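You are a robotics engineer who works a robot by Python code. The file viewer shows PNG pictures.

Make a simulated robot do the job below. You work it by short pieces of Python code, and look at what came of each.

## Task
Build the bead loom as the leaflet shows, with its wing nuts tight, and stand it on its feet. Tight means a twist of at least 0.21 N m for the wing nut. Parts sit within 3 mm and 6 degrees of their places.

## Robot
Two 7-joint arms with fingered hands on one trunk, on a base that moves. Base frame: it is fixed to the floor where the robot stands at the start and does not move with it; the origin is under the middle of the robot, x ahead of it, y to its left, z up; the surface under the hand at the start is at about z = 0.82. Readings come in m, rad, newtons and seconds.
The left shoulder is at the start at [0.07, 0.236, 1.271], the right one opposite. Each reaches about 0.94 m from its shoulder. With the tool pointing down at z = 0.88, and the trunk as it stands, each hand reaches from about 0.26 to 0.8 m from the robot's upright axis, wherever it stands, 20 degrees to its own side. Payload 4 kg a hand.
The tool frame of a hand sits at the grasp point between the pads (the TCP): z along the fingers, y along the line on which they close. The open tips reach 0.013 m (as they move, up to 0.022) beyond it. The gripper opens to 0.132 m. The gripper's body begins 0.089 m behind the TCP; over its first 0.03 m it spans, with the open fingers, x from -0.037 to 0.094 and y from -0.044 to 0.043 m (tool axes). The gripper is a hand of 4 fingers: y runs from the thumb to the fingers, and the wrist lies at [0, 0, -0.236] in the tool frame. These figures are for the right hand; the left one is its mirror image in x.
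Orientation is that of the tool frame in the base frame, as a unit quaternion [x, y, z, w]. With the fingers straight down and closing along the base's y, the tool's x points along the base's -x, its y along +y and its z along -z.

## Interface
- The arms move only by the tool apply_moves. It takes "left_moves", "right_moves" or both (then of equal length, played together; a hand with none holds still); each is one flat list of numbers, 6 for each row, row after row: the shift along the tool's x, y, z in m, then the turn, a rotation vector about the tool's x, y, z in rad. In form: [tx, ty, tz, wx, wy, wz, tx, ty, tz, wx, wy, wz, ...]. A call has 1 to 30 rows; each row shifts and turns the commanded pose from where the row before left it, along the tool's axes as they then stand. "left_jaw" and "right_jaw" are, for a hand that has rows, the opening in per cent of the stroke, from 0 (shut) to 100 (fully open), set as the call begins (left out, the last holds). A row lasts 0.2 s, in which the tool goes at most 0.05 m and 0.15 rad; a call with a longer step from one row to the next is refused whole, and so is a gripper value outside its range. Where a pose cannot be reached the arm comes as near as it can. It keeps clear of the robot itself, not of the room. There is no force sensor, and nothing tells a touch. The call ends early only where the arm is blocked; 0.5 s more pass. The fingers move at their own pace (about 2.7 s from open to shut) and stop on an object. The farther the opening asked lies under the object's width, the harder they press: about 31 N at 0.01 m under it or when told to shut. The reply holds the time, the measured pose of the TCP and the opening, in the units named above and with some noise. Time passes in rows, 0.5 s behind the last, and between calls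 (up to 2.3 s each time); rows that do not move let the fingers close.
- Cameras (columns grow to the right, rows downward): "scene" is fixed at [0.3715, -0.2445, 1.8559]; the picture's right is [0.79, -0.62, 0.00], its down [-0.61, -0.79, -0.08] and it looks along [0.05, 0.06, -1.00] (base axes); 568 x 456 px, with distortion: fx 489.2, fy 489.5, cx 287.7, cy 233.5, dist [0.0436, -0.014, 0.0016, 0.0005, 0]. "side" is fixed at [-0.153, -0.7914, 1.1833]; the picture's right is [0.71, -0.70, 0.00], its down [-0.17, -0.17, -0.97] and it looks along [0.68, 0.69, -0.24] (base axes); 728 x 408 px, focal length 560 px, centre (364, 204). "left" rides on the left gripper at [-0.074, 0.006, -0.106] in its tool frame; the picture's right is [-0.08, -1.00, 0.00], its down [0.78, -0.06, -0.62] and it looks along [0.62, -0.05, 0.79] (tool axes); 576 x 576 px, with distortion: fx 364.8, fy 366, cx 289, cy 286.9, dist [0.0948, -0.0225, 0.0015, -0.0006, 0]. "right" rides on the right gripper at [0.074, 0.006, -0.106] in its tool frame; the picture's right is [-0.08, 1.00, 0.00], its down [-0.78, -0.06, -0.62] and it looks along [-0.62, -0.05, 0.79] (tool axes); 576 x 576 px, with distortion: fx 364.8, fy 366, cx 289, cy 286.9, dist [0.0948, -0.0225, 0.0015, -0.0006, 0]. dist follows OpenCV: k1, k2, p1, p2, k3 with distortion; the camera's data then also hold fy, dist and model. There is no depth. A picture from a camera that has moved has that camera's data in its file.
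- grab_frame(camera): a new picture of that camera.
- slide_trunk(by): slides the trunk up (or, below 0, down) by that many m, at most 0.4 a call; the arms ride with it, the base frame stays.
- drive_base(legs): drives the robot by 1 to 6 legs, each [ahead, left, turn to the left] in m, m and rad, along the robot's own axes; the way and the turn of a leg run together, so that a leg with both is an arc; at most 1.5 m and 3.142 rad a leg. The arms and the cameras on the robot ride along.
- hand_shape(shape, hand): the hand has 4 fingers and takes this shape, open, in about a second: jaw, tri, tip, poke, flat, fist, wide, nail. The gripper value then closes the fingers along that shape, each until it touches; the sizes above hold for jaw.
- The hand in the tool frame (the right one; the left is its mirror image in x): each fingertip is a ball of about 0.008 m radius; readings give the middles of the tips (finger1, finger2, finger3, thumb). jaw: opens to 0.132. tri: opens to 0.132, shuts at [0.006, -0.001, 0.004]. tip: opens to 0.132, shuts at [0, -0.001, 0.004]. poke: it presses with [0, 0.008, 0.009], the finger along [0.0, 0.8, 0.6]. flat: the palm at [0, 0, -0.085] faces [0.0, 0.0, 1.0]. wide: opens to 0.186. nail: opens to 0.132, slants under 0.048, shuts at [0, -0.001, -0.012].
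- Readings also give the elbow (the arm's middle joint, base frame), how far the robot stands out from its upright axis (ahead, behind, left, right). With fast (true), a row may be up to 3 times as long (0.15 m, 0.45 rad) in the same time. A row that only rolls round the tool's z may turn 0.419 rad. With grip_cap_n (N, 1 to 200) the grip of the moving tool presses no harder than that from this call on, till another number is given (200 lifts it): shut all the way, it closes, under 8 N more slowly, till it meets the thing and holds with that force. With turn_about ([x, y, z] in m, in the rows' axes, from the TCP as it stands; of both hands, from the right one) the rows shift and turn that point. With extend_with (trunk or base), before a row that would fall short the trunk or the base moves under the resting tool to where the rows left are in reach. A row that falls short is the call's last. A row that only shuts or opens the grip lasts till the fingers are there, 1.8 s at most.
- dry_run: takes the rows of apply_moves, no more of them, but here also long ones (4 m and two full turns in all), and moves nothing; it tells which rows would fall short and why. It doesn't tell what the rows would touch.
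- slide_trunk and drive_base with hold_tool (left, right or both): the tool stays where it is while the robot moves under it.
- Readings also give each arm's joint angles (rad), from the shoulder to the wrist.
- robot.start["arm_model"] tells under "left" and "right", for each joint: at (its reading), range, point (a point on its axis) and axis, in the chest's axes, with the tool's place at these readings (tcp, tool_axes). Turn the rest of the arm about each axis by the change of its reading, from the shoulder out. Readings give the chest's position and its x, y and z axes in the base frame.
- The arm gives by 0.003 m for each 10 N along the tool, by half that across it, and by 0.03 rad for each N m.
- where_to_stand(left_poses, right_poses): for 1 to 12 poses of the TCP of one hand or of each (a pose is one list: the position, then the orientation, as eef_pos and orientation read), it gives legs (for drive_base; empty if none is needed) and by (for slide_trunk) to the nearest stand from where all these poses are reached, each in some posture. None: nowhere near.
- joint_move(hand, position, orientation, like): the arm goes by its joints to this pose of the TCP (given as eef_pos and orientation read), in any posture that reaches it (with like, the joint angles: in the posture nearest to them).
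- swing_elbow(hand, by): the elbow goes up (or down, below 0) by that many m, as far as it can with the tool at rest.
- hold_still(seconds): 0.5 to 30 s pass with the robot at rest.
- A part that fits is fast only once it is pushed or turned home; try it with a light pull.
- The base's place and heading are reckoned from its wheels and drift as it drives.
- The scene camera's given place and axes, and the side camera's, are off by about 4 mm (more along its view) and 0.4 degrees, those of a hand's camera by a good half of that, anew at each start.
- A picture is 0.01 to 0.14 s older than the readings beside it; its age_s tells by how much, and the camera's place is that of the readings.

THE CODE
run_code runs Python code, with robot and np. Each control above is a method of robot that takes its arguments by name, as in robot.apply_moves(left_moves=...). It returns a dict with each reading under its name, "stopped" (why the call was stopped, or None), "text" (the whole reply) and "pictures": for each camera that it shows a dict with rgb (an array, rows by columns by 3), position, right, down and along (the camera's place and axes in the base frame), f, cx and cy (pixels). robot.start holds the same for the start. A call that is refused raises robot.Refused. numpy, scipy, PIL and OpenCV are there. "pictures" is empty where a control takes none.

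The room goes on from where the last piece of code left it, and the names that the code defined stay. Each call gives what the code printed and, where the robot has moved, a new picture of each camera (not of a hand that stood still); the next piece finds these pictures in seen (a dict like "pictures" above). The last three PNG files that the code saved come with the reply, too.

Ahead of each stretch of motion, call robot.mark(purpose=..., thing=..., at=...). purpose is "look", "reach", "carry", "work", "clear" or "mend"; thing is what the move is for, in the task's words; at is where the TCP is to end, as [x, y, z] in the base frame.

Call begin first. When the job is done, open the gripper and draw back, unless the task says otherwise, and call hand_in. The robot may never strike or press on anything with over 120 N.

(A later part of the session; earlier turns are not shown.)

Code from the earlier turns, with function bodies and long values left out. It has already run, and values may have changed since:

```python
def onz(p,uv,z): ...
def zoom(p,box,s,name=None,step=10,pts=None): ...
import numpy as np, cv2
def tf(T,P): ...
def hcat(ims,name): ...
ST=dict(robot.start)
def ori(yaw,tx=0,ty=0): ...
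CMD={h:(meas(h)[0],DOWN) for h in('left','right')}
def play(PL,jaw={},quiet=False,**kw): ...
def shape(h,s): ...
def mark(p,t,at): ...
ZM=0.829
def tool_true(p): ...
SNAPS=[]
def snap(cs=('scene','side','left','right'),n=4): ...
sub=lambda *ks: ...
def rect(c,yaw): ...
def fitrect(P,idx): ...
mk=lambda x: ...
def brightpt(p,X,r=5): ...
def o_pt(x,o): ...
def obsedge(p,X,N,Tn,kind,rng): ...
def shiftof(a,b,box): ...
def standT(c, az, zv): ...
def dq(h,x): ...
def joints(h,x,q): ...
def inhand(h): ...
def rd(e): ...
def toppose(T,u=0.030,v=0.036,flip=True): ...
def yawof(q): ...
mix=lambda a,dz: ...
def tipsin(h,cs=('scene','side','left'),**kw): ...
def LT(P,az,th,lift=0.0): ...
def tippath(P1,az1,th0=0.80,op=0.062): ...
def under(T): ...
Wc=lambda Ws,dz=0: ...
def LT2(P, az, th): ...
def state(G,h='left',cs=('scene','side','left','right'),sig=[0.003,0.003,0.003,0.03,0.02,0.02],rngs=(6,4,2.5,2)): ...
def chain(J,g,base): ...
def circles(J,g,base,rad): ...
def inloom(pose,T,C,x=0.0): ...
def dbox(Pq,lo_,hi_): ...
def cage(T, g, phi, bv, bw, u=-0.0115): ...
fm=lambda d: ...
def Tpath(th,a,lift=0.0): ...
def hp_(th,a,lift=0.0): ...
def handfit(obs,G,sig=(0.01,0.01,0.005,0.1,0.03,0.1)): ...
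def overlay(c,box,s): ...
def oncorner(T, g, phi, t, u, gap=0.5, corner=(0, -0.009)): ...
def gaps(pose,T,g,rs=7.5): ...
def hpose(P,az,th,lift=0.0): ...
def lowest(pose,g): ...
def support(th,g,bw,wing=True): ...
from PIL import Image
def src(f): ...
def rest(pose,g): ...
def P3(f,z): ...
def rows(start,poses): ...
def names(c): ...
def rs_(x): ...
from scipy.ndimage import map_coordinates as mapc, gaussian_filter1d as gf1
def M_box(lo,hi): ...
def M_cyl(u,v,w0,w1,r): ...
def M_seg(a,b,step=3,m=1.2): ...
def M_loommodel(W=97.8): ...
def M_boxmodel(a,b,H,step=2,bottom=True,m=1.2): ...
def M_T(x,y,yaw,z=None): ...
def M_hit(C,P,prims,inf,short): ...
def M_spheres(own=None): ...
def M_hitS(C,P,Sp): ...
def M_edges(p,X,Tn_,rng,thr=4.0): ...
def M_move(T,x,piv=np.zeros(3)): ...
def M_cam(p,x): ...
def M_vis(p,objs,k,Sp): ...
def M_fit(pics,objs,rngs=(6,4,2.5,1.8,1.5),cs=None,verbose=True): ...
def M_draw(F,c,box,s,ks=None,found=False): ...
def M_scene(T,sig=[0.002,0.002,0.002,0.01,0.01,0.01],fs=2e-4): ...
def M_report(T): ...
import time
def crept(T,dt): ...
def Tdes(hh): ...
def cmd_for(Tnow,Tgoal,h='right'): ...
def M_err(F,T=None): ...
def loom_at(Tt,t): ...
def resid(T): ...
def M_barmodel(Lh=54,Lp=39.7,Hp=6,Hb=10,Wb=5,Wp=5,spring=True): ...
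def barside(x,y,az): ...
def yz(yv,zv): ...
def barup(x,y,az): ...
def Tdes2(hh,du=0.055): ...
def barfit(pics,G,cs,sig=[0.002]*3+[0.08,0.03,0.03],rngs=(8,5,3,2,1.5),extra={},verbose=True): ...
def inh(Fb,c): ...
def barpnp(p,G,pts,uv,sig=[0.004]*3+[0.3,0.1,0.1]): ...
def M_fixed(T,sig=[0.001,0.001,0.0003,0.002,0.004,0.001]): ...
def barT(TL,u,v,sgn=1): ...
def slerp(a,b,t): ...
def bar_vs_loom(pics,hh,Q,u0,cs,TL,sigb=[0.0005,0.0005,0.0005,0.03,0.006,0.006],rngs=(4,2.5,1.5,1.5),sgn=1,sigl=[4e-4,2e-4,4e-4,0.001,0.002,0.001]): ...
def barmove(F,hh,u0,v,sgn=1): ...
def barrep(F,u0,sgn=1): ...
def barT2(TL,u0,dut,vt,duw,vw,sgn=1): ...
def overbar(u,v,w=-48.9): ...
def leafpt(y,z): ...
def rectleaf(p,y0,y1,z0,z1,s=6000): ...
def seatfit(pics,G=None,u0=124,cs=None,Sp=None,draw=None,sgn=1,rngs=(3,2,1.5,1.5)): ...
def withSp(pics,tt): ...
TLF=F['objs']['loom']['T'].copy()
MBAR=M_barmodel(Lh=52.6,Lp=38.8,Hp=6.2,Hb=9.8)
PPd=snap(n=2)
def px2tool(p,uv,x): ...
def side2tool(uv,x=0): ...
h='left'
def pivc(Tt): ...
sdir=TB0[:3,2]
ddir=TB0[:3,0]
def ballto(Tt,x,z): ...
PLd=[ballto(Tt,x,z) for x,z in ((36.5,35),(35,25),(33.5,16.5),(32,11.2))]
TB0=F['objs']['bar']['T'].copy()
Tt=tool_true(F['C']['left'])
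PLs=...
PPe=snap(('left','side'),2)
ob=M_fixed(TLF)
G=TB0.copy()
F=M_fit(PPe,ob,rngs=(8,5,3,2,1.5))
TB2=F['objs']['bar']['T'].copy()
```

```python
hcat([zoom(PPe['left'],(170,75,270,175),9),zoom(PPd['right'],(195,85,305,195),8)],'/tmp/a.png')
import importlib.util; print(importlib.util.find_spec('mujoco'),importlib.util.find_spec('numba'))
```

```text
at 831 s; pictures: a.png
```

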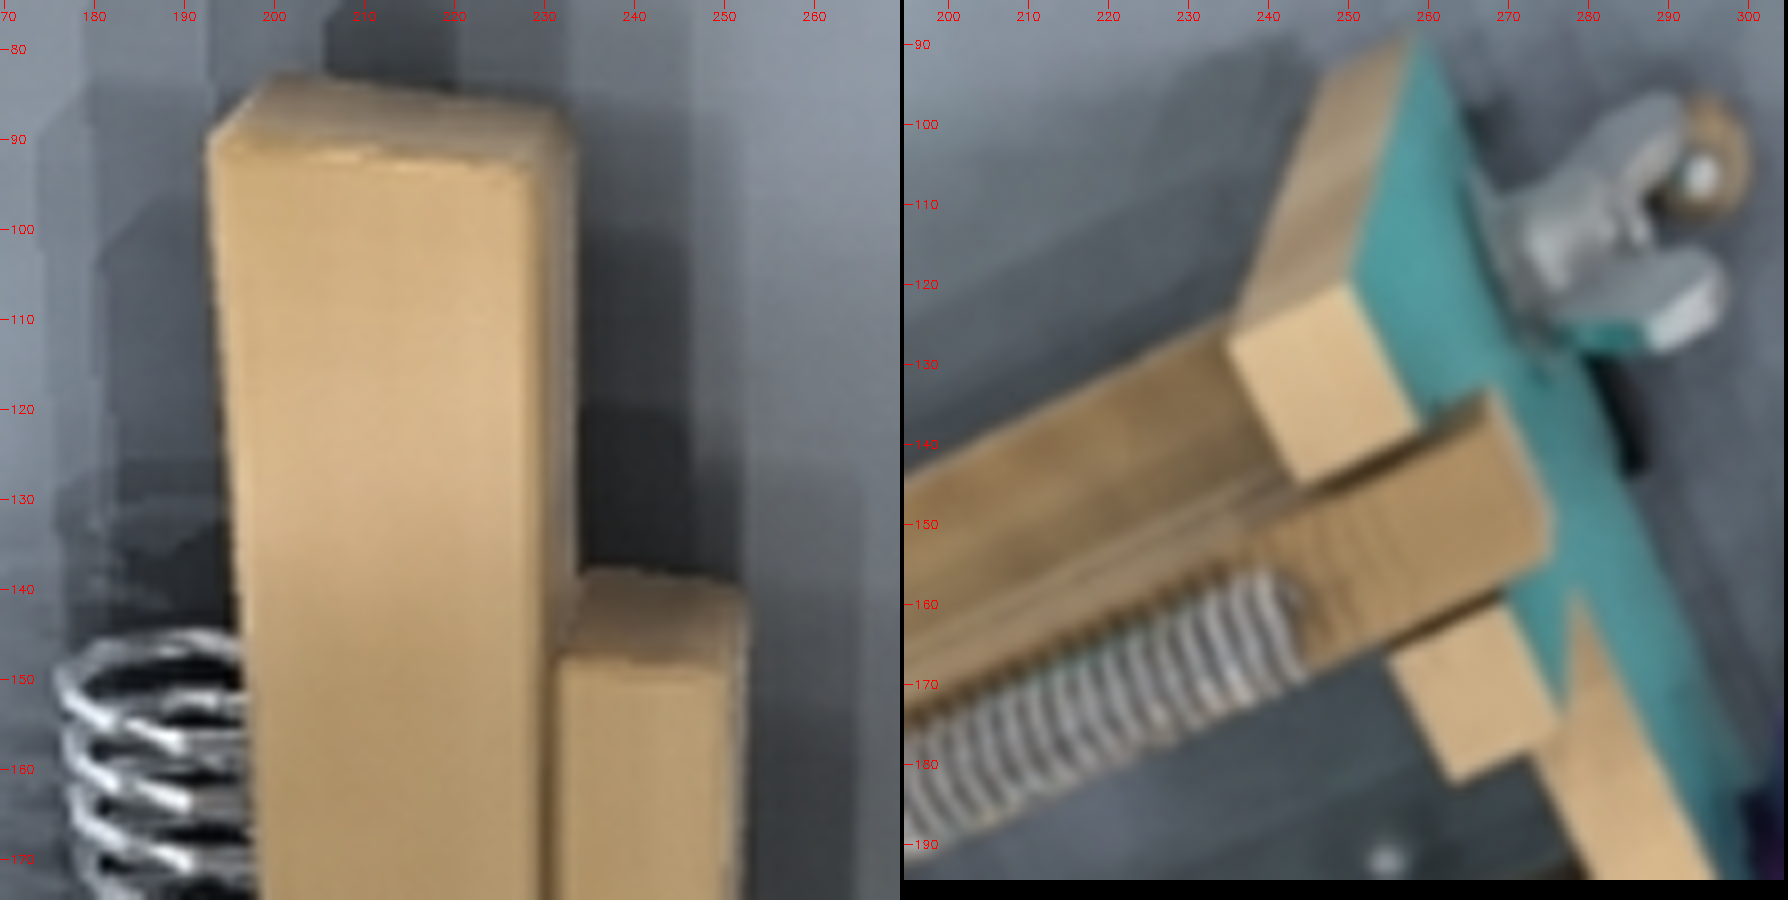

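```python
import itertools
def sim2d(designs,r=9.5,Tend=None,dt=1e-4,cx=9.5,grid=None):
    grid=grid or list(itertools.product((-1.2,-0.6,0,0.6,1.2),(-1.2,0,1.2),(0.7,1.0,1.3),(0.6,1.0),(0.3,2.0)))
    G=np.array(grid); nd=len(designs); ng=len(G); G=np.tile(G,(nd,1)); dz,dx,mp,mf,cr=G.T; N=len(G)
    nr=max(len(d) for d in designs); Tend=Tend or 0.2*nr+0.7; ts=np.arange(0,Tend,dt)
    BX=np.zeros((nd,len(ts),2))
    for i,d in enumerate(designs):
        d=np.array(d,float)
        for k in (0,1): BX[i,:,k]=gf1(np.interp(ts,0.1+0.2*np.arange(len(d)),d[:,k]),0.045/dt,mode='nearest')
    m=0.011/1000; I=m*36; g=9810.   # N, mm, s
    p=np.tile([cx,5.0],(N,1)); v=np.zeros((N,2)); ph=np.zeros(N); om=np.zeros(N)
    K=np.array([(0,0),(16,0),(0,10),(16,10)],float)-[cx,5]; fg=np.zeros((N,4)); ft=np.zeros(N); kg=25.;kn=1.6;kt=1.5; fmax=np.zeros(N)
    for it in range(len(ts)-1):
        c,s=np.cos(ph),np.sin(ph)
        rx=c[:,None]*K[:,0]-s[:,None]*K[:,1]; rz=s[:,None]*K[:,0]+c[:,None]*K[:,1]
        vx=v[:,:1]-om[:,None]*rz; vz=v[:,1:]+om[:,None]*rx; pen=-(p[:,1:]+rz)
        fn=np.where(pen>0,np.maximum(kg*pen-0.012*vz,0),0); fg=np.clip(fg-kg*vx*dt,-mf[:,None]*fn,mf[:,None]*fn); fx=np.clip(fg-0.008*vx,-mf[:,None]*fn,mf[:,None]*fn)
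        F=np.c_[fx.sum(1),fn.sum(1)-m*g]; M=(rx*fn-rz*fx).sum(1)
        b=np.repeat(BX[:,it],ng,0)+np.c_[dx,dz]; vb=np.repeat((BX[:,it+1]-BX[:,it])/dt,ng,0)
        d=b-p; lx=c*d[:,0]+s*d[:,1]; lz=-s*d[:,0]+c*d[:,1]
        qx=np.clip(lx,-cx,16-cx); qz=np.clip(lz,-5,5); ex,ez=lx-qx,lz-qz; l=np.maximum(np.hypot(ex,ez),1e-6)
        nx=(c*ex-s*ez)/l; nz=(s*ex+c*ez)/l; wx=c*qx-s*qz; wz=s*qx+c*qz
        ux=vb[:,0]-(v[:,0]-om*wz); uz=vb[:,1]-(v[:,1]+om*wx); un=ux*nx+uz*nz; ut=-ux*nz+uz*nx
        f=np.where(l<r,np.maximum(kn*(r-l)-0.012*un,0),0); ft=np.clip(ft+kt*(ut-cr*ft)*dt,-mp*f,mp*f); t_=np.clip(ft+0.008*ut,-mp*f,mp*f)
        Fx=-f*nx-t_*nz; Fz=-f*nz+t_*nx; F+=np.c_[Fx,Fz]; M+=wx*Fz-wz*Fx; fmax=np.maximum(fmax,f)
        v+=F/m*dt; om+=M/I*dt; p+=v*dt; ph+=om*dt
    return np.degrees(ph).reshape(nd,ng),p[:,0].reshape(nd,ng),fmax.reshape(nd,ng),np.array(grid)
DS=[]
for R_ in (18.0,17.0):
    for a0 in (0,-10):
        for n in (2,4):
            an=np.radians(np.linspace(a0,-52,n+1)); arc=[(R_*np.sin(a),R_*np.cos(a)) for a in an]
            DS.append([(arc[0][0],22)]+arc+[(-24,arc[-1][1]+1.5)])
t0=time.time(); PH,PX,FM,GR=sim2d(DS); print(time.time()-t0)
for d,ph_,fm_ in zip(DS,PH,FM): print(np.round(d[1],1),len(d),'up %.2f over %.2f flat %.2f'%((abs(ph_-90)<15).mean(),(ph_>120).mean(),(ph_<30).mean()),'F',np.round(fm_.mean(),1))
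```

```text
8.363722562789917
[ 0. 18.] 5 up 0.98 over 0.00 flat 0.02 F 4.3
[ 0. 18.] 7 up 0.95 over 0.00 flat 0.05 F 3.9
[-3.1 17.7] 5 up 0.74 over 0.00 flat 0.26 F 2.9
[-3.1 17.7] 7 up 0.76 over 0.00 flat 0.24 F 2.7
[ 0. 17.] 5 up 0.97 over 0.03 flat 0.00 F 5.4
[ 0. 17.] 7 up 0.99 over 0.00 flat 0.01 F 5.0
[-3.  16.7] 5 up 0.88 over 0.00 flat 0.12 F 4.4
[-3.  16.7] 7 up 0.86 over 0.00 flat 0.14 F 4.1
at 831 s; pictures: none, as the robot has not moved
```

```python
DS=[];lab=[]
for R0,R1 in ((17.8,17.8),(17.0,17.0),(17.0,18.0),(16.3,17.3)):
    for x0 in (0,1.5,3):
        for a1 in (-45,-55):
            n=3; an=np.linspace(np.arcsin(x0/R0),np.radians(a1),n+1); RR=np.linspace(R0,R1,n+1); arc=[(R_*np.sin(a),R_*np.cos(a)) for R_,a in zip(RR,an)]
            DS.append([(arc[0][0],22)]+arc+[(-24,arc[-1][1]+1.5)]); lab.append((R0,R1,x0,a1))
grid=list(itertools.product((-1.6,-0.8,0,0.8,1.6),(-1.8,0,1.8),(0.6,0.9,1.3),(0.55,1.0),(0.3,2.5)))
t0=time.time(); PH,PX,FM,GR=sim2d(DS,grid=grid); print(time.time()-t0)
for l_,ph_,fm_,px_ in zip(lab,PH,FM,PX): print(l_,'up %.2f over %.2f flat %.2f'%((abs(ph_-90)<15).mean(),(ph_>120).mean(),(ph_<30).mean()),'F',np.round(fm_.mean(),1),'x',np.round(np.median(px_),1))
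```

```text
19.206021070480347
(17.8, 17.8, 0, -45) up 0.91 over 0.00 flat 0.09 F 3.9 x -4.9
(17.8, 17.8, 0, -55) up 0.92 over 0.01 flat 0.08 F 4.3 x -0.5
(17.8, 17.8, 1.5, -45) up 0.90 over 0.00 flat 0.10 F 4.3 x -5.0
(17.8, 17.8, 1.5, -55) up 0.85 over 0.01 flat 0.14 F 4.7 x 0.8
(17.8, 17.8, 3, -45) up 0.91 over 0.00 flat 0.09 F 4.8 x -5.0
(17.8, 17.8, 3, -55) up 0.87 over 0.01 flat 0.12 F 5.2 x -0.6
(17.0, 17.0, 0, -45) up 0.96 over 0.03 flat 0.01 F 4.9 x -5.0
(17.0, 17.0, 0, -55) up 0.93 over 0.06 flat 0.01 F 5.3 x 1.1
(17.0, 17.0, 1.5, -45) up 0.96 over 0.03 flat 0.01 F 5.3 x -4.9
(17.0, 17.0, 1.5, -55) up 0.88 over 0.06 flat 0.06 F 5.7 x 1.4
(17.0, 17.0, 3, -45) up 0.92 over 0.03 flat 0.05 F 5.7 x -4.9
(17.0, 17.0, 3, -55) up 0.82 over 0.06 flat 0.13 F 6.0 x 2.0
(17.0, 18.0, 0, -45) up 0.96 over 0.00 flat 0.04 F 4.2 x -5.0
(17.0, 18.0, 0, -55) up 0.97 over 0.02 flat 0.01 F 4.6 x -2.5
(17.0, 18.0, 1.5, -45) up 0.94 over 0.00 flat 0.06 F 4.6 x -5.0
(17.0, 18.0, 1.5, -55) up 0.92 over 0.02 flat 0.07 F 5.0 x -1.7
(17.0, 18.0, 3, -45) up 0.93 over 0.00 flat 0.07 F 5.0 x -5.0
(17.0, 18.0, 3, -55) up 0.89 over 0.01 flat 0.10 F 5.3 x -0.7
(16.3, 17.3, 0, -45) up 0.93 over 0.03 flat 0.03 F 5.1 x -5.0
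(16.3, 17.3, 0, -55) up 0.91 over 0.06 flat 0.03 F 5.4 x 0.9
(16.3, 17.3, 1.5, -45) up 0.97 over 0.03 flat 0.00 F 5.5 x -5.0
(16.3, 17.3, 1.5, -55) up 0.89 over 0.06 flat 0.05 F 5.8 x 0.9
(16.3, 17.3, 3, -45) up 0.93 over 0.03 flat 0.04 F 5.8 x -5.0
(16.3, 17.3, 3, -55) up 0.86 over 0.04 flat 0.10 F 6.1 x 1.7
at 831 s; pictures: none, as the robot has not moved
```

```python
h='left'; TB0=TB2.copy(); sdir=TB0[:3,2]; ddir=TB0[:3,0]
def pivc(Tt,tip=(0,-0.0754,0.0039)):
    b=tf(np.linalg.inv(TB0),tf(Tt,np.array([tip])))[0]*1000
    return np.array([b[2]+6.2,5-b[1],b[0]])
Tt=tool_true(F['C']['left']); print(pivc(Tt))
hv=ballto(Tt,2.0,25); pA,qA=CMD[h]; print(hv[0],pA)
mark('mend','spring bar',hv[0])
mid=np.r_[(pA+(hv[0]-pA)*0.62)[:2],0.876]
r=play({h:[(pA+[0,0,0.012]+sdir*0.003,qA),(pA+[0,0,0.028]+sdir*0.018,qA),(mid,qA)]},quiet=True)
shape('left','jaw')
r=play({h:[(np.r_[(hv[0]+sdir*-0.006)[:2],0.872],qA),(hv[0]+sdir*0.002+[0,0,0.007],qA),hv]})
PPe=snap(('left','side'),2)
ob=M_fixed(TLF); ob['bar']=dict(T=TB0.copy(),m=MBAR,sig=[0.0004,1e-6,0.0004,1e-6,0.004,1e-6],small=True)
F=M_fit(PPe,ob,rngs=(8,5,3,2,1.5)); TB0=F['objs']['bar']['T'].copy(); Tt=tool_true(F['C']['left']); print(pivc(Tt),ST['left_fingertips'])
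hcat([M_draw(F,'left',(380,60,576,400),3),zoom(PPe['side'],(235,200,345,265),9)],'/tmp/a.png')
```

```text
[-87.5749   9.0532   2.2018]
[0.4717 0.1264 0.8557] [0.5351 0.0631 0.8398]
None 0.1303 [[-0.0225  0.075   0.0056]
 [-0.0006  0.0726  0.0059]
 [ 0.0226  0.0762  0.0044]
 [-0.0003 -0.0714  0.0058]]
t 833.8 rows 3
left pos [0.4718 0.1306 0.8571] err mm [0.1 4.2 1.4] rot err mrad [ 2.6 -1.1  2.5] open 0.1319 j [ 1.77  0.44 -2.17  1.9  -1.02  0.01 -0.96]
left shift [-0.3 -0.   0.9 -0.6 -0.1  0.4] {'mat': (23, 0.19), 'bar': (126, 0.29)}
side shift [ 0.1  0.  -0.   0.2  0.1 -0.2] {'loom': (682, 0.2), 'mat': (47, 0.16), 'bar': (120, 0.24)}
[ 2.5377 24.9763  0.8564] [[-0.0226, 0.0739, 0.0054], [0.0003, 0.0743, 0.0046], [0.0239, 0.0741, 0.0049], [-0.0001, -0.0757, 0.0037]]
at 834 s; pictures: scene, left, side, a.png
```

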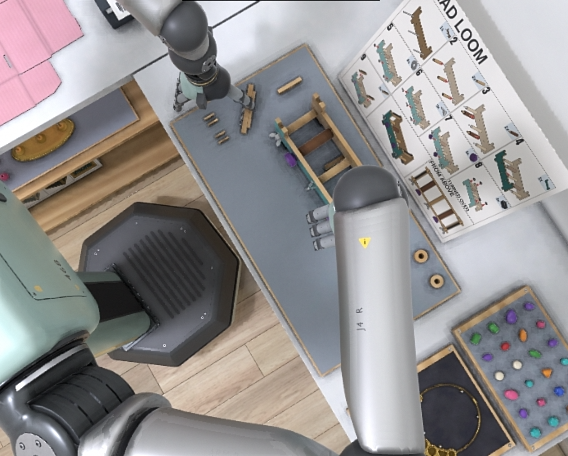

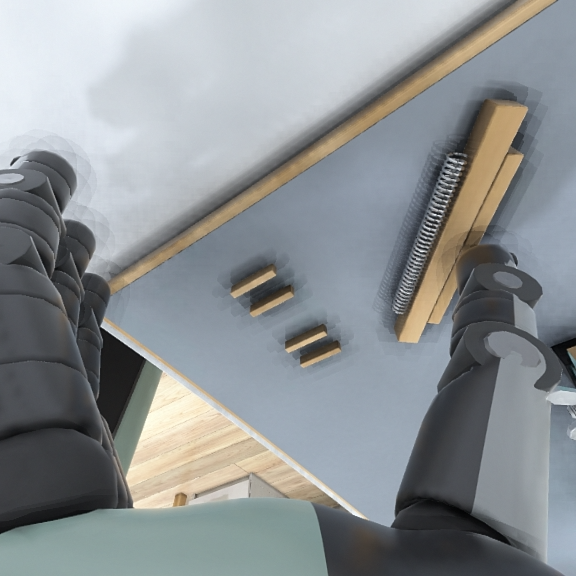

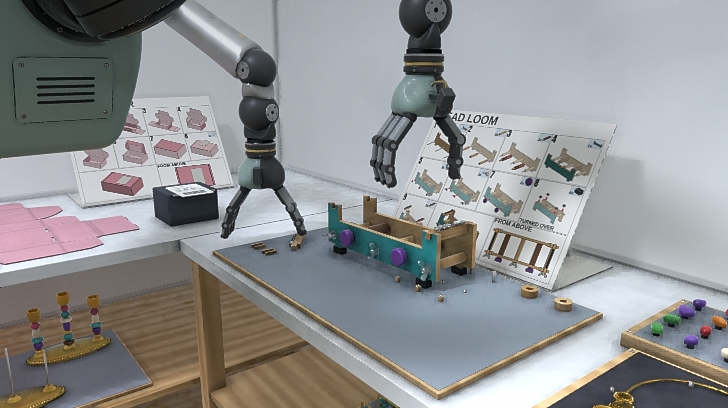

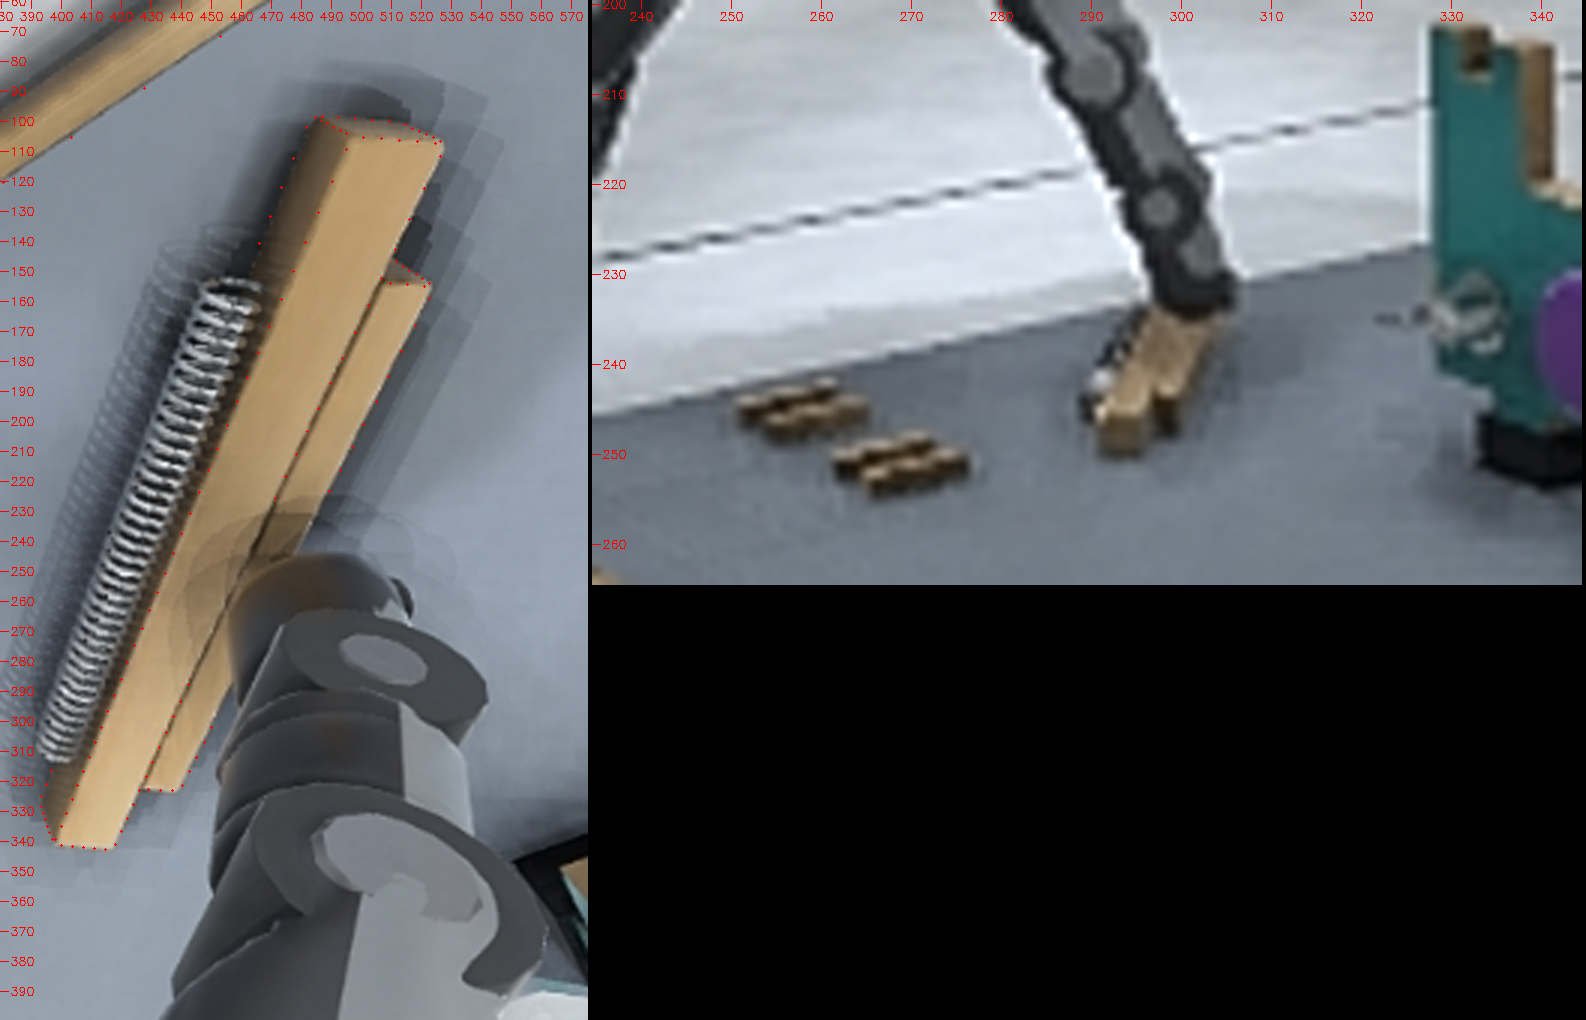

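```python
R0,R1=16.4,17.0
an=np.linspace(np.arcsin(0.7/R0),np.radians(-47),4); arc=[(R_*np.sin(a),R_*np.cos(a)) for R_,a in zip(np.linspace(R0,R1,4),an)]
pts=[(1.2,20.5)]+arc+[(-24,arc[-1][1]+1.8),(-27,20)]
print(np.round(pts,1).tolist())
PLs=[ballto(Tt,x,z) for x,z in pts]
mark('mend','spring bar',PLs[-1][0])
r=play({h:PLs})
PPe=snap(('left','side','scene'),2); print(pivc(tool_true(PPe['left'])))
hcat([zoom(PPe['left'],(280,60,576,400),3),zoom(PPe['side'],(235,200,345,265),9)],'/tmp/a.png')
```

```text
[[1.2, 20.5], [0.7, 16.4], [-4.0, 16.1], [-8.5, 14.5], [-12.4, 11.6], [-24.0, 13.4], [-27.0, 20.0]]
t 835.7 rows 7
left pos [0.4909 0.107  0.8506] err mm [-0.6  2.6 -0.1] rot err mrad [ 0.8 -1.8  2.5] open 0.1319 j [ 1.75  0.36 -2.17  1.79 -1.01  0.05 -0.96]
[-26.6001  18.2588  -0.9724]
at 836 s; pictures: scene, left, side, a.png
```

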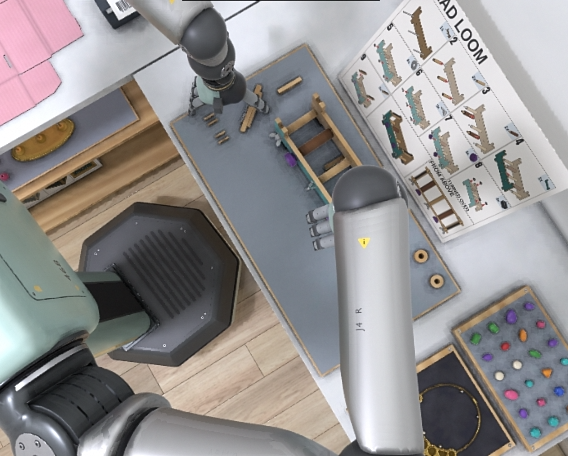

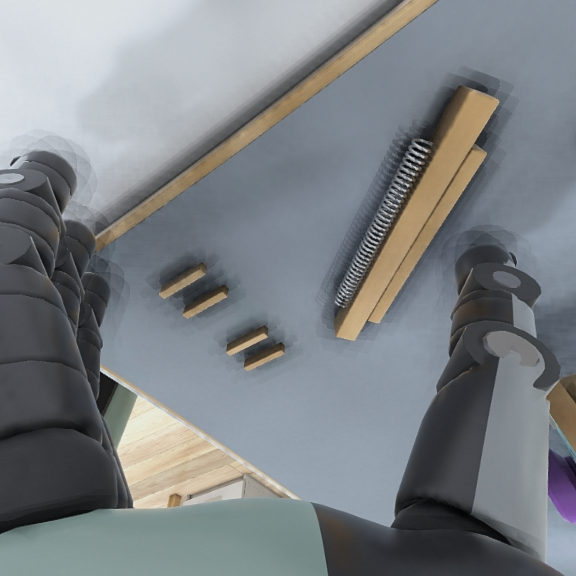

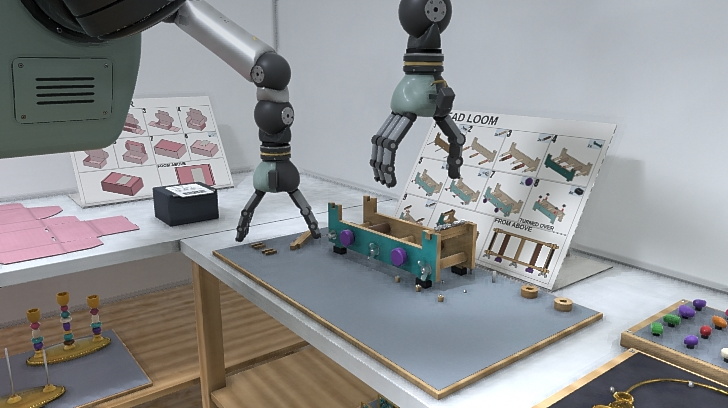

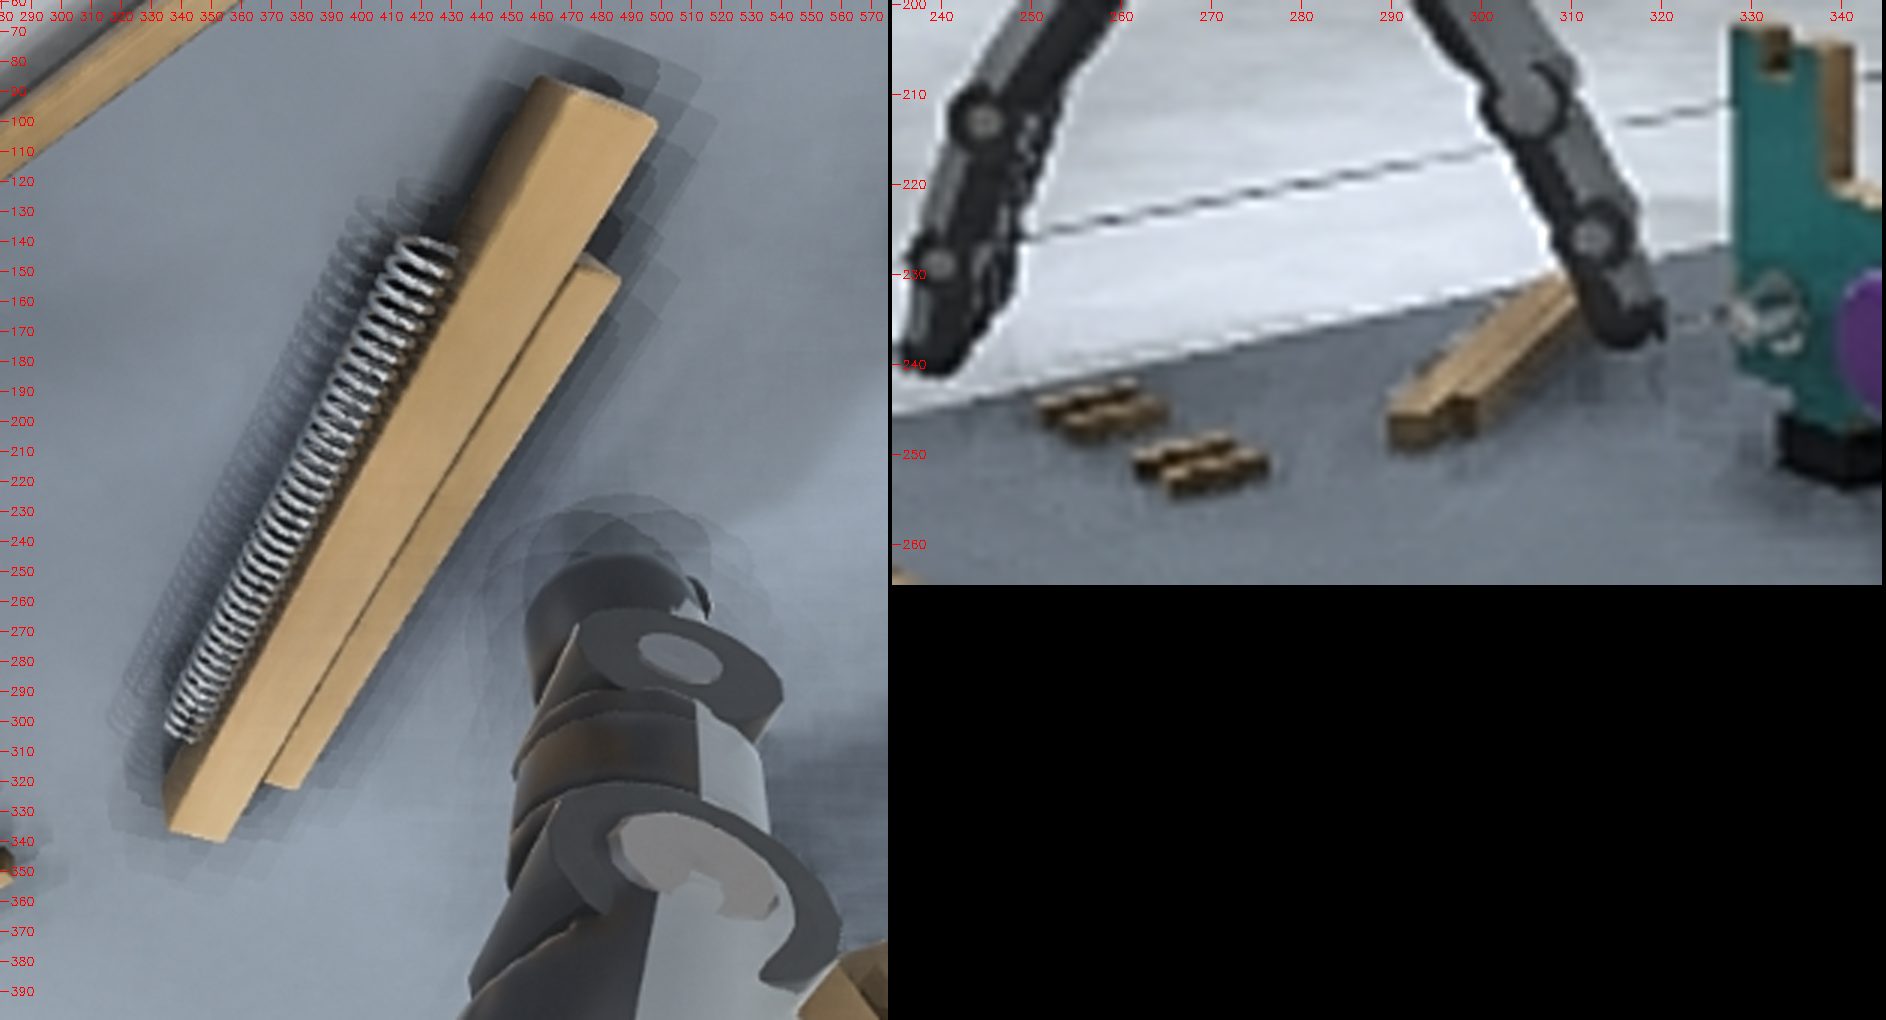

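```python
def tipped_from(p,uv):
    X=onz(p,uv,ZM+0.0098); a=(X[0]+X[1])/2; b=(X[2]+X[3])/2; az=np.arctan2(*(a-b)[1::-1]); c=(a+b)/2-0.0049*np.array([-np.sin(az),np.cos(az),0]); return barside(c[0],c[1],az)
G=tipped_from(PPe['left'],[(467,87),(499,100),(336,336),(354,340.5)])
ob=M_fixed(TLF); ob['bar']=dict(T=G,m=MBAR,sig=[0.001,1e-6,0.002,1e-6,0.02,1e-6],small=True)
F=M_fit(PPe,ob,rngs=(4,3,2,1.5)); TB2=F['objs']['bar']['T'].copy()
print(np.round((np.linalg.inv(TB0)@TB2)[:3]*[1,1,1,1000],3), pivc(tool_true(F['C']['left'])),TB2[:3,3],np.arctan2(TB2[1,0],TB2[0,0]))
hcat([M_draw(F,'left',(420,70,520,180),9),M_draw(F,'left',(320,280,400,350),9)],'/tmp/a.png')
```

```text
left shift [ 0.  -0.5  0.8 -1.1 -0.3  1.5] {'mat': (17, 0.4), 'bar': (145, 0.3)}
side shift [ 0.  -0.   0.   0.3  0.1 -0.1] {'loom': (681, 0.19), 'mat': (45, 0.14), 'bar': (129, 0.27)}
scene shift [ 0.1  0.  -0.   0.  -0.2  0. ] {'loom': (418, 0.25), 'railL': (38, 0.12), 'railR': (25, 0.3), 'mat': (50, 0.17), 'bar': (125, 0.48)}
[[ 0.981  0.     0.192  1.156]
 [-0.     1.    -0.    -0.   ]
 [-0.192  0.     0.981 -6.916]] [-27.2007  19.1579  -1.2071] [0.5267 0.0716 0.834 ] 0.5685460262041339
at 836 s; pictures: a.png
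```

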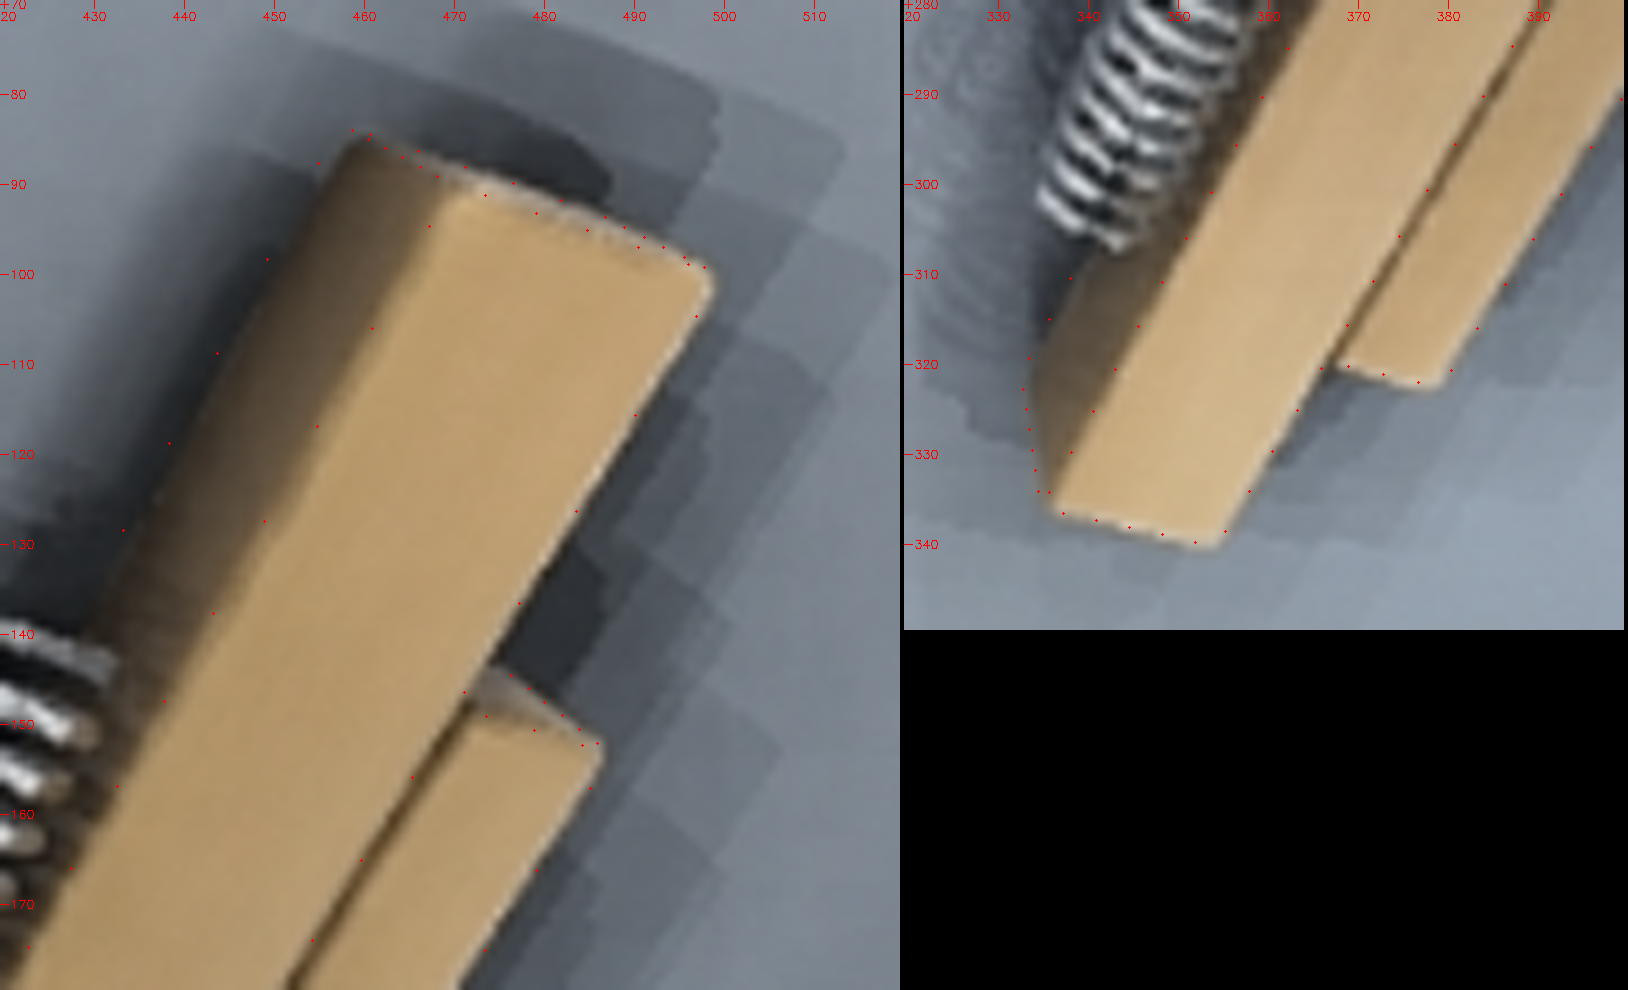

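```python
h='left'; TB0=TB2.copy(); sdir=TB0[:3,2]; ddir=TB0[:3,0]; yb=np.arctan2(ddir[1],ddir[0]); qp=ori(yb)
Tt=tool_true(F['C']['left']); OFFl=Tt[:3,3]-CMD[h][0]; print(OFFl)
cb=TB0[:3,3]+0.0048*sdir; gpn=np.r_[cb[:2],ZM+0.0032]-np.array([OFFl[0],OFFl[1],0.0008])
pA,qA=CMD[h]; hv=np.r_[gpn[:2],0.853]
PLn=[(pA+(hv-pA)*t+[0,0,0.002*np.sin(np.pi*t)],slerp(qA,qp,t)) for t in np.linspace(0.1,1,10)]+[(hv+(gpn-hv)*t,qp) for t in (0.35,0.7,1)]
for i,ps in enumerate(PLn):
    g=max(33,132-49*0.2*(i+1)); tb=tf(np.linalg.inv(TB0),(ps[0]+OFFl+ps[1].apply([0,-(g/2+9.5)*1e-3,0]))[None])[0]*1000; print(i,round(g),'thumb from flat face',round(-tb[2]-6.2-9.5,1),end='; ')
print(onz(PPe['side'],[(163,218),(218,219),(175,226)],0.82))
```

```text
[-0.0015 -0.0001  0.0011]
0 122 thumb from flat face 10.6; 1 112 thumb from flat face 10.3; 2 103 thumb from flat face 9.9; 3 93 thumb from flat face 9.5; 4 83 thumb from flat face 9.0; 5 73 thumb from flat face 8.5; 6 63 thumb from flat face 7.9; 7 54 thumb from flat face 7.3; 8 44 thumb from flat face 6.6; 9 34 thumb from flat face 6.0; 10 33 thumb from flat face 5.5; 11 33 thumb from flat face 5.5; 12 33 thumb from flat face 5.5; [[0.4201 0.4762 0.82  ]
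 [0.5097 0.3754 0.82  ]
 [0.4086 0.3918 0.82  ]]
at 836 s; pictures: none, as the robot has not moved
```

```python
mark('reach','spring bar',gpn)
shape('left','nail')
r=play({h:PLn},{h:0.030},grip_cap_n=20)
PPe=snap(('left','side'),2)
ob=M_fixed(TLF); ob['bar']=dict(T=TB0.copy(),m=MBAR,sig=[0.0006,1e-6,0.0006,1e-6,0.004,1e-6],small=True)
F=M_fit(PPe,ob,rngs=(8,5,3,2,1.5)); TB0=F['objs']['bar']['T'].copy(); Tt=tool_true(F['C']['left']); inh(F,'left'); print(ST['left_fingertips'])
hcat([M_draw(F,'left',(170,60,420,380),3),zoom(PPe['side'],(235,200,345,265),9)],'/tmp/a.png')
```

```text
None 0.1315 [[-0.0229  0.1014 -0.0101]
 [ 0.0003  0.0743  0.0046]
 [ 0.0231  0.1003 -0.0099]
 [-0.0001 -0.0757  0.0037]]
t 839.7 rows 13
left pos [0.5246 0.079  0.8326] err mm [-1.   3.2  1.2] rot err mrad [ 1.9  0.6 -1. ] open 0.0316 j [ 1.71  0.24 -2.2   1.6  -0.97  0.12 -1.22]
left shift [-0.8  0.   1.3  0.2  0.6  0.1] {'railL': (20, 0.26), 'bar': (179, 0.33)}
side shift [0.  0.  0.  0.4 0.  0. ] {'loom': (678, 0.2), 'mat': (37, 0.26), 'bar': (114, 0.27)}
[[-1.     0.001 -0.001  0.394]
 [-0.001 -0.     1.    -5.016]
 [ 0.001  1.     0.    -0.73 ]]
[[-0.0229, 0.1014, -0.0101], [0.0003, 0.0234, -0.0105], [0.0227, 0.1022, -0.0124], [0.0001, -0.0256, -0.012]]
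at 840 s; pictures: scene, left, side, a.png
```

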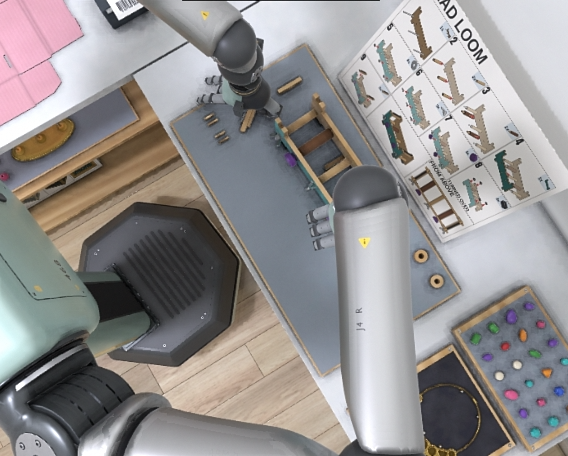

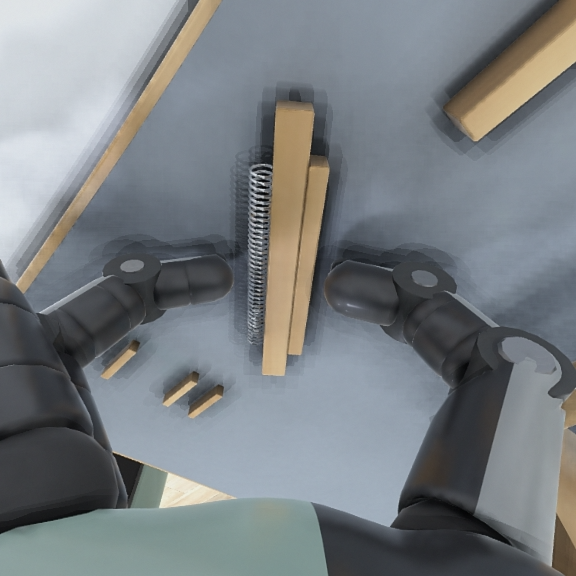

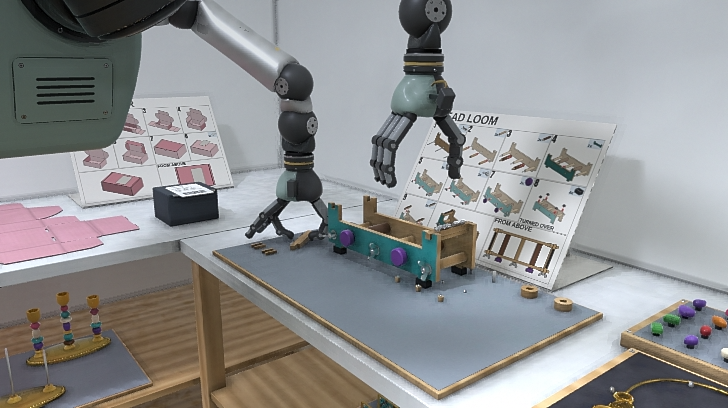

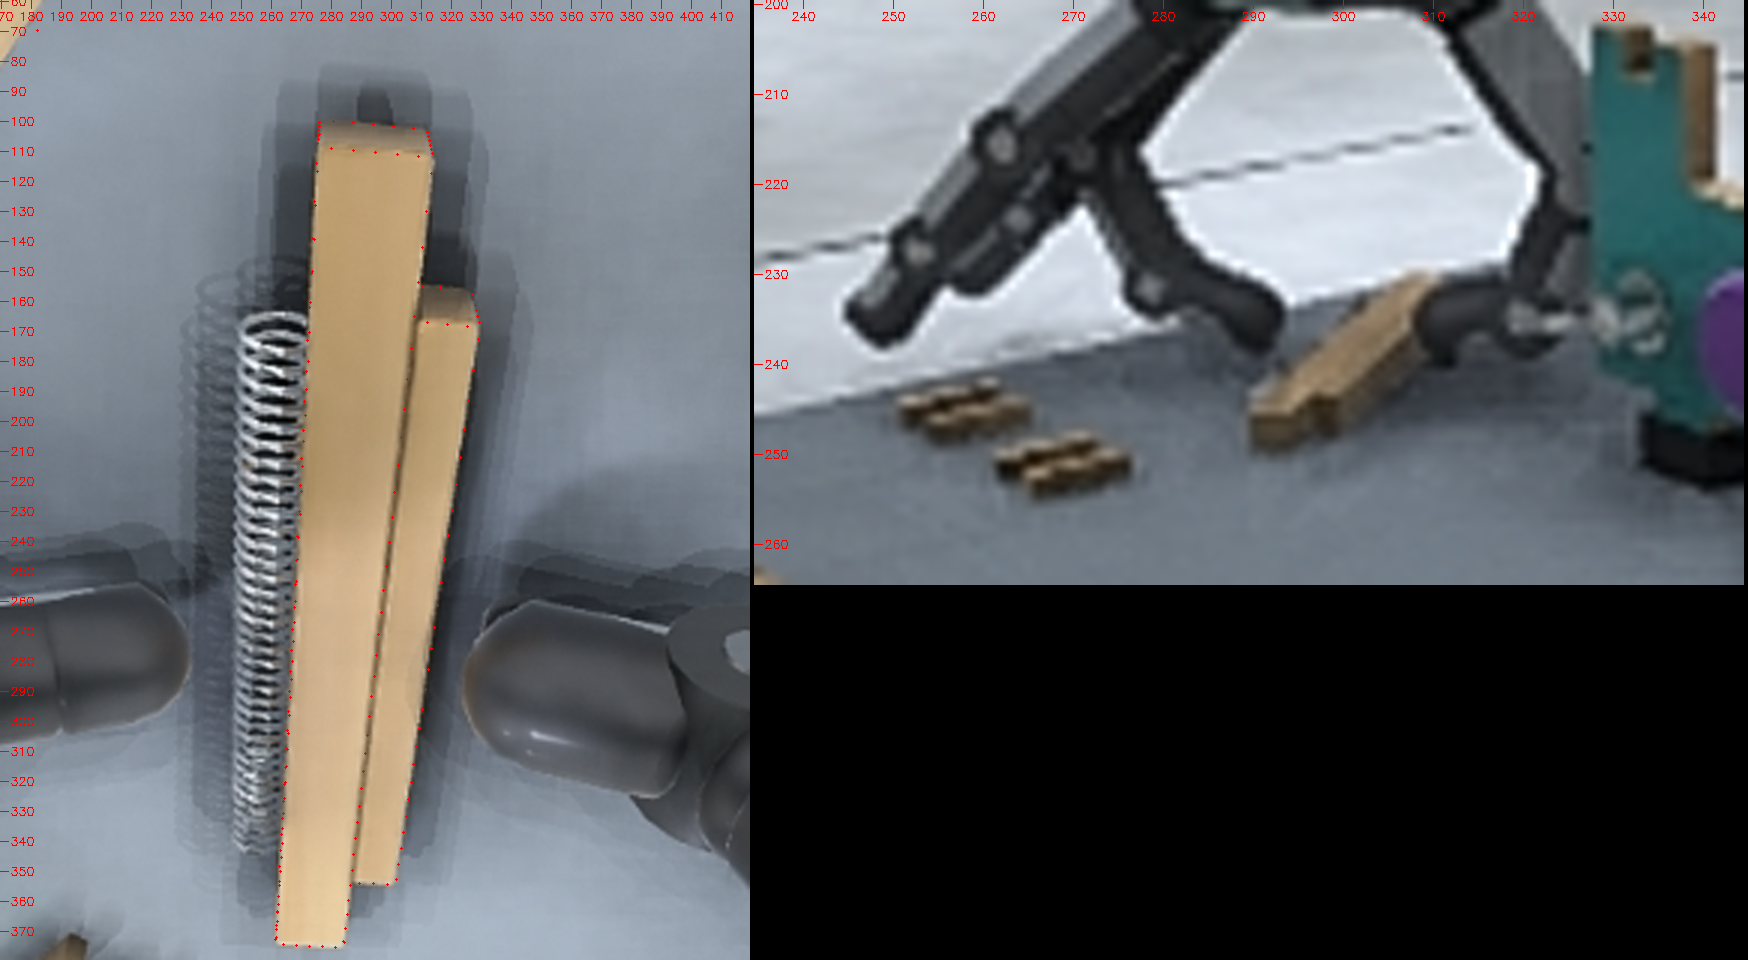

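```python
pA,qA=CMD[h]
tg=(pA-[0,0,0.0012],qA)
mark('reach','spring bar',tg[0])
r=play({h:[tg]*6},{h:0.0},grip_cap_n=5)
PPe=snap(('left','side'),2); print(ST['left_fingertips'])
ob=M_fixed(TLF); ob['bar']=dict(T=TB0.copy(),m=MBAR,sig=[0.0006,0.001,0.001,0.1,0.01,0.01],small=True,piv=np.array([0,0,0.004]))
F=M_fit(PPe,ob,rngs=(6,4,2.5,1.5)); QL=inh(F,'left')
hcat([M_draw(F,'left',(170,60,420,380),3),zoom(PPe['side'],(235,200,345,265),9)],'/tmp/a.png')
```

```text
t 841.4 rows 6
left pos [0.5249 0.0792 0.8321] err mm [-0.7  3.4  1.9] rot err mrad [ 1.9  0.6 -1. ] open 0.0169 j [ 1.71  0.24 -2.2   1.6  -0.97  0.12 -1.22]
[[-0.0238, 0.0925, -0.0029], [-0.0003, 0.015, -0.0115], [0.0233, 0.0933, -0.005], [-0.0003, -0.0194, -0.0129]]
left shift [-0.7 -0.8 -0.1 -0.3  0.5 -0.2] {'loom': (1, 0.24), 'railL': (20, 0.22), 'mat': (7, 0.41), 'bar': (141, 0.29)}
side shift [ 0.1 -0.   0.   0.1  0.  -0.4] {'loom': (676, 0.19), 'mat': (38, 0.25), 'bar': (88, 0.25)}
[[-1.     0.007  0.002  0.663]
 [ 0.002 -0.113  0.994 -6.023]
 [ 0.008  0.994  0.113 -1.998]]
at 841 s; pictures: scene, left, side, a.png
```

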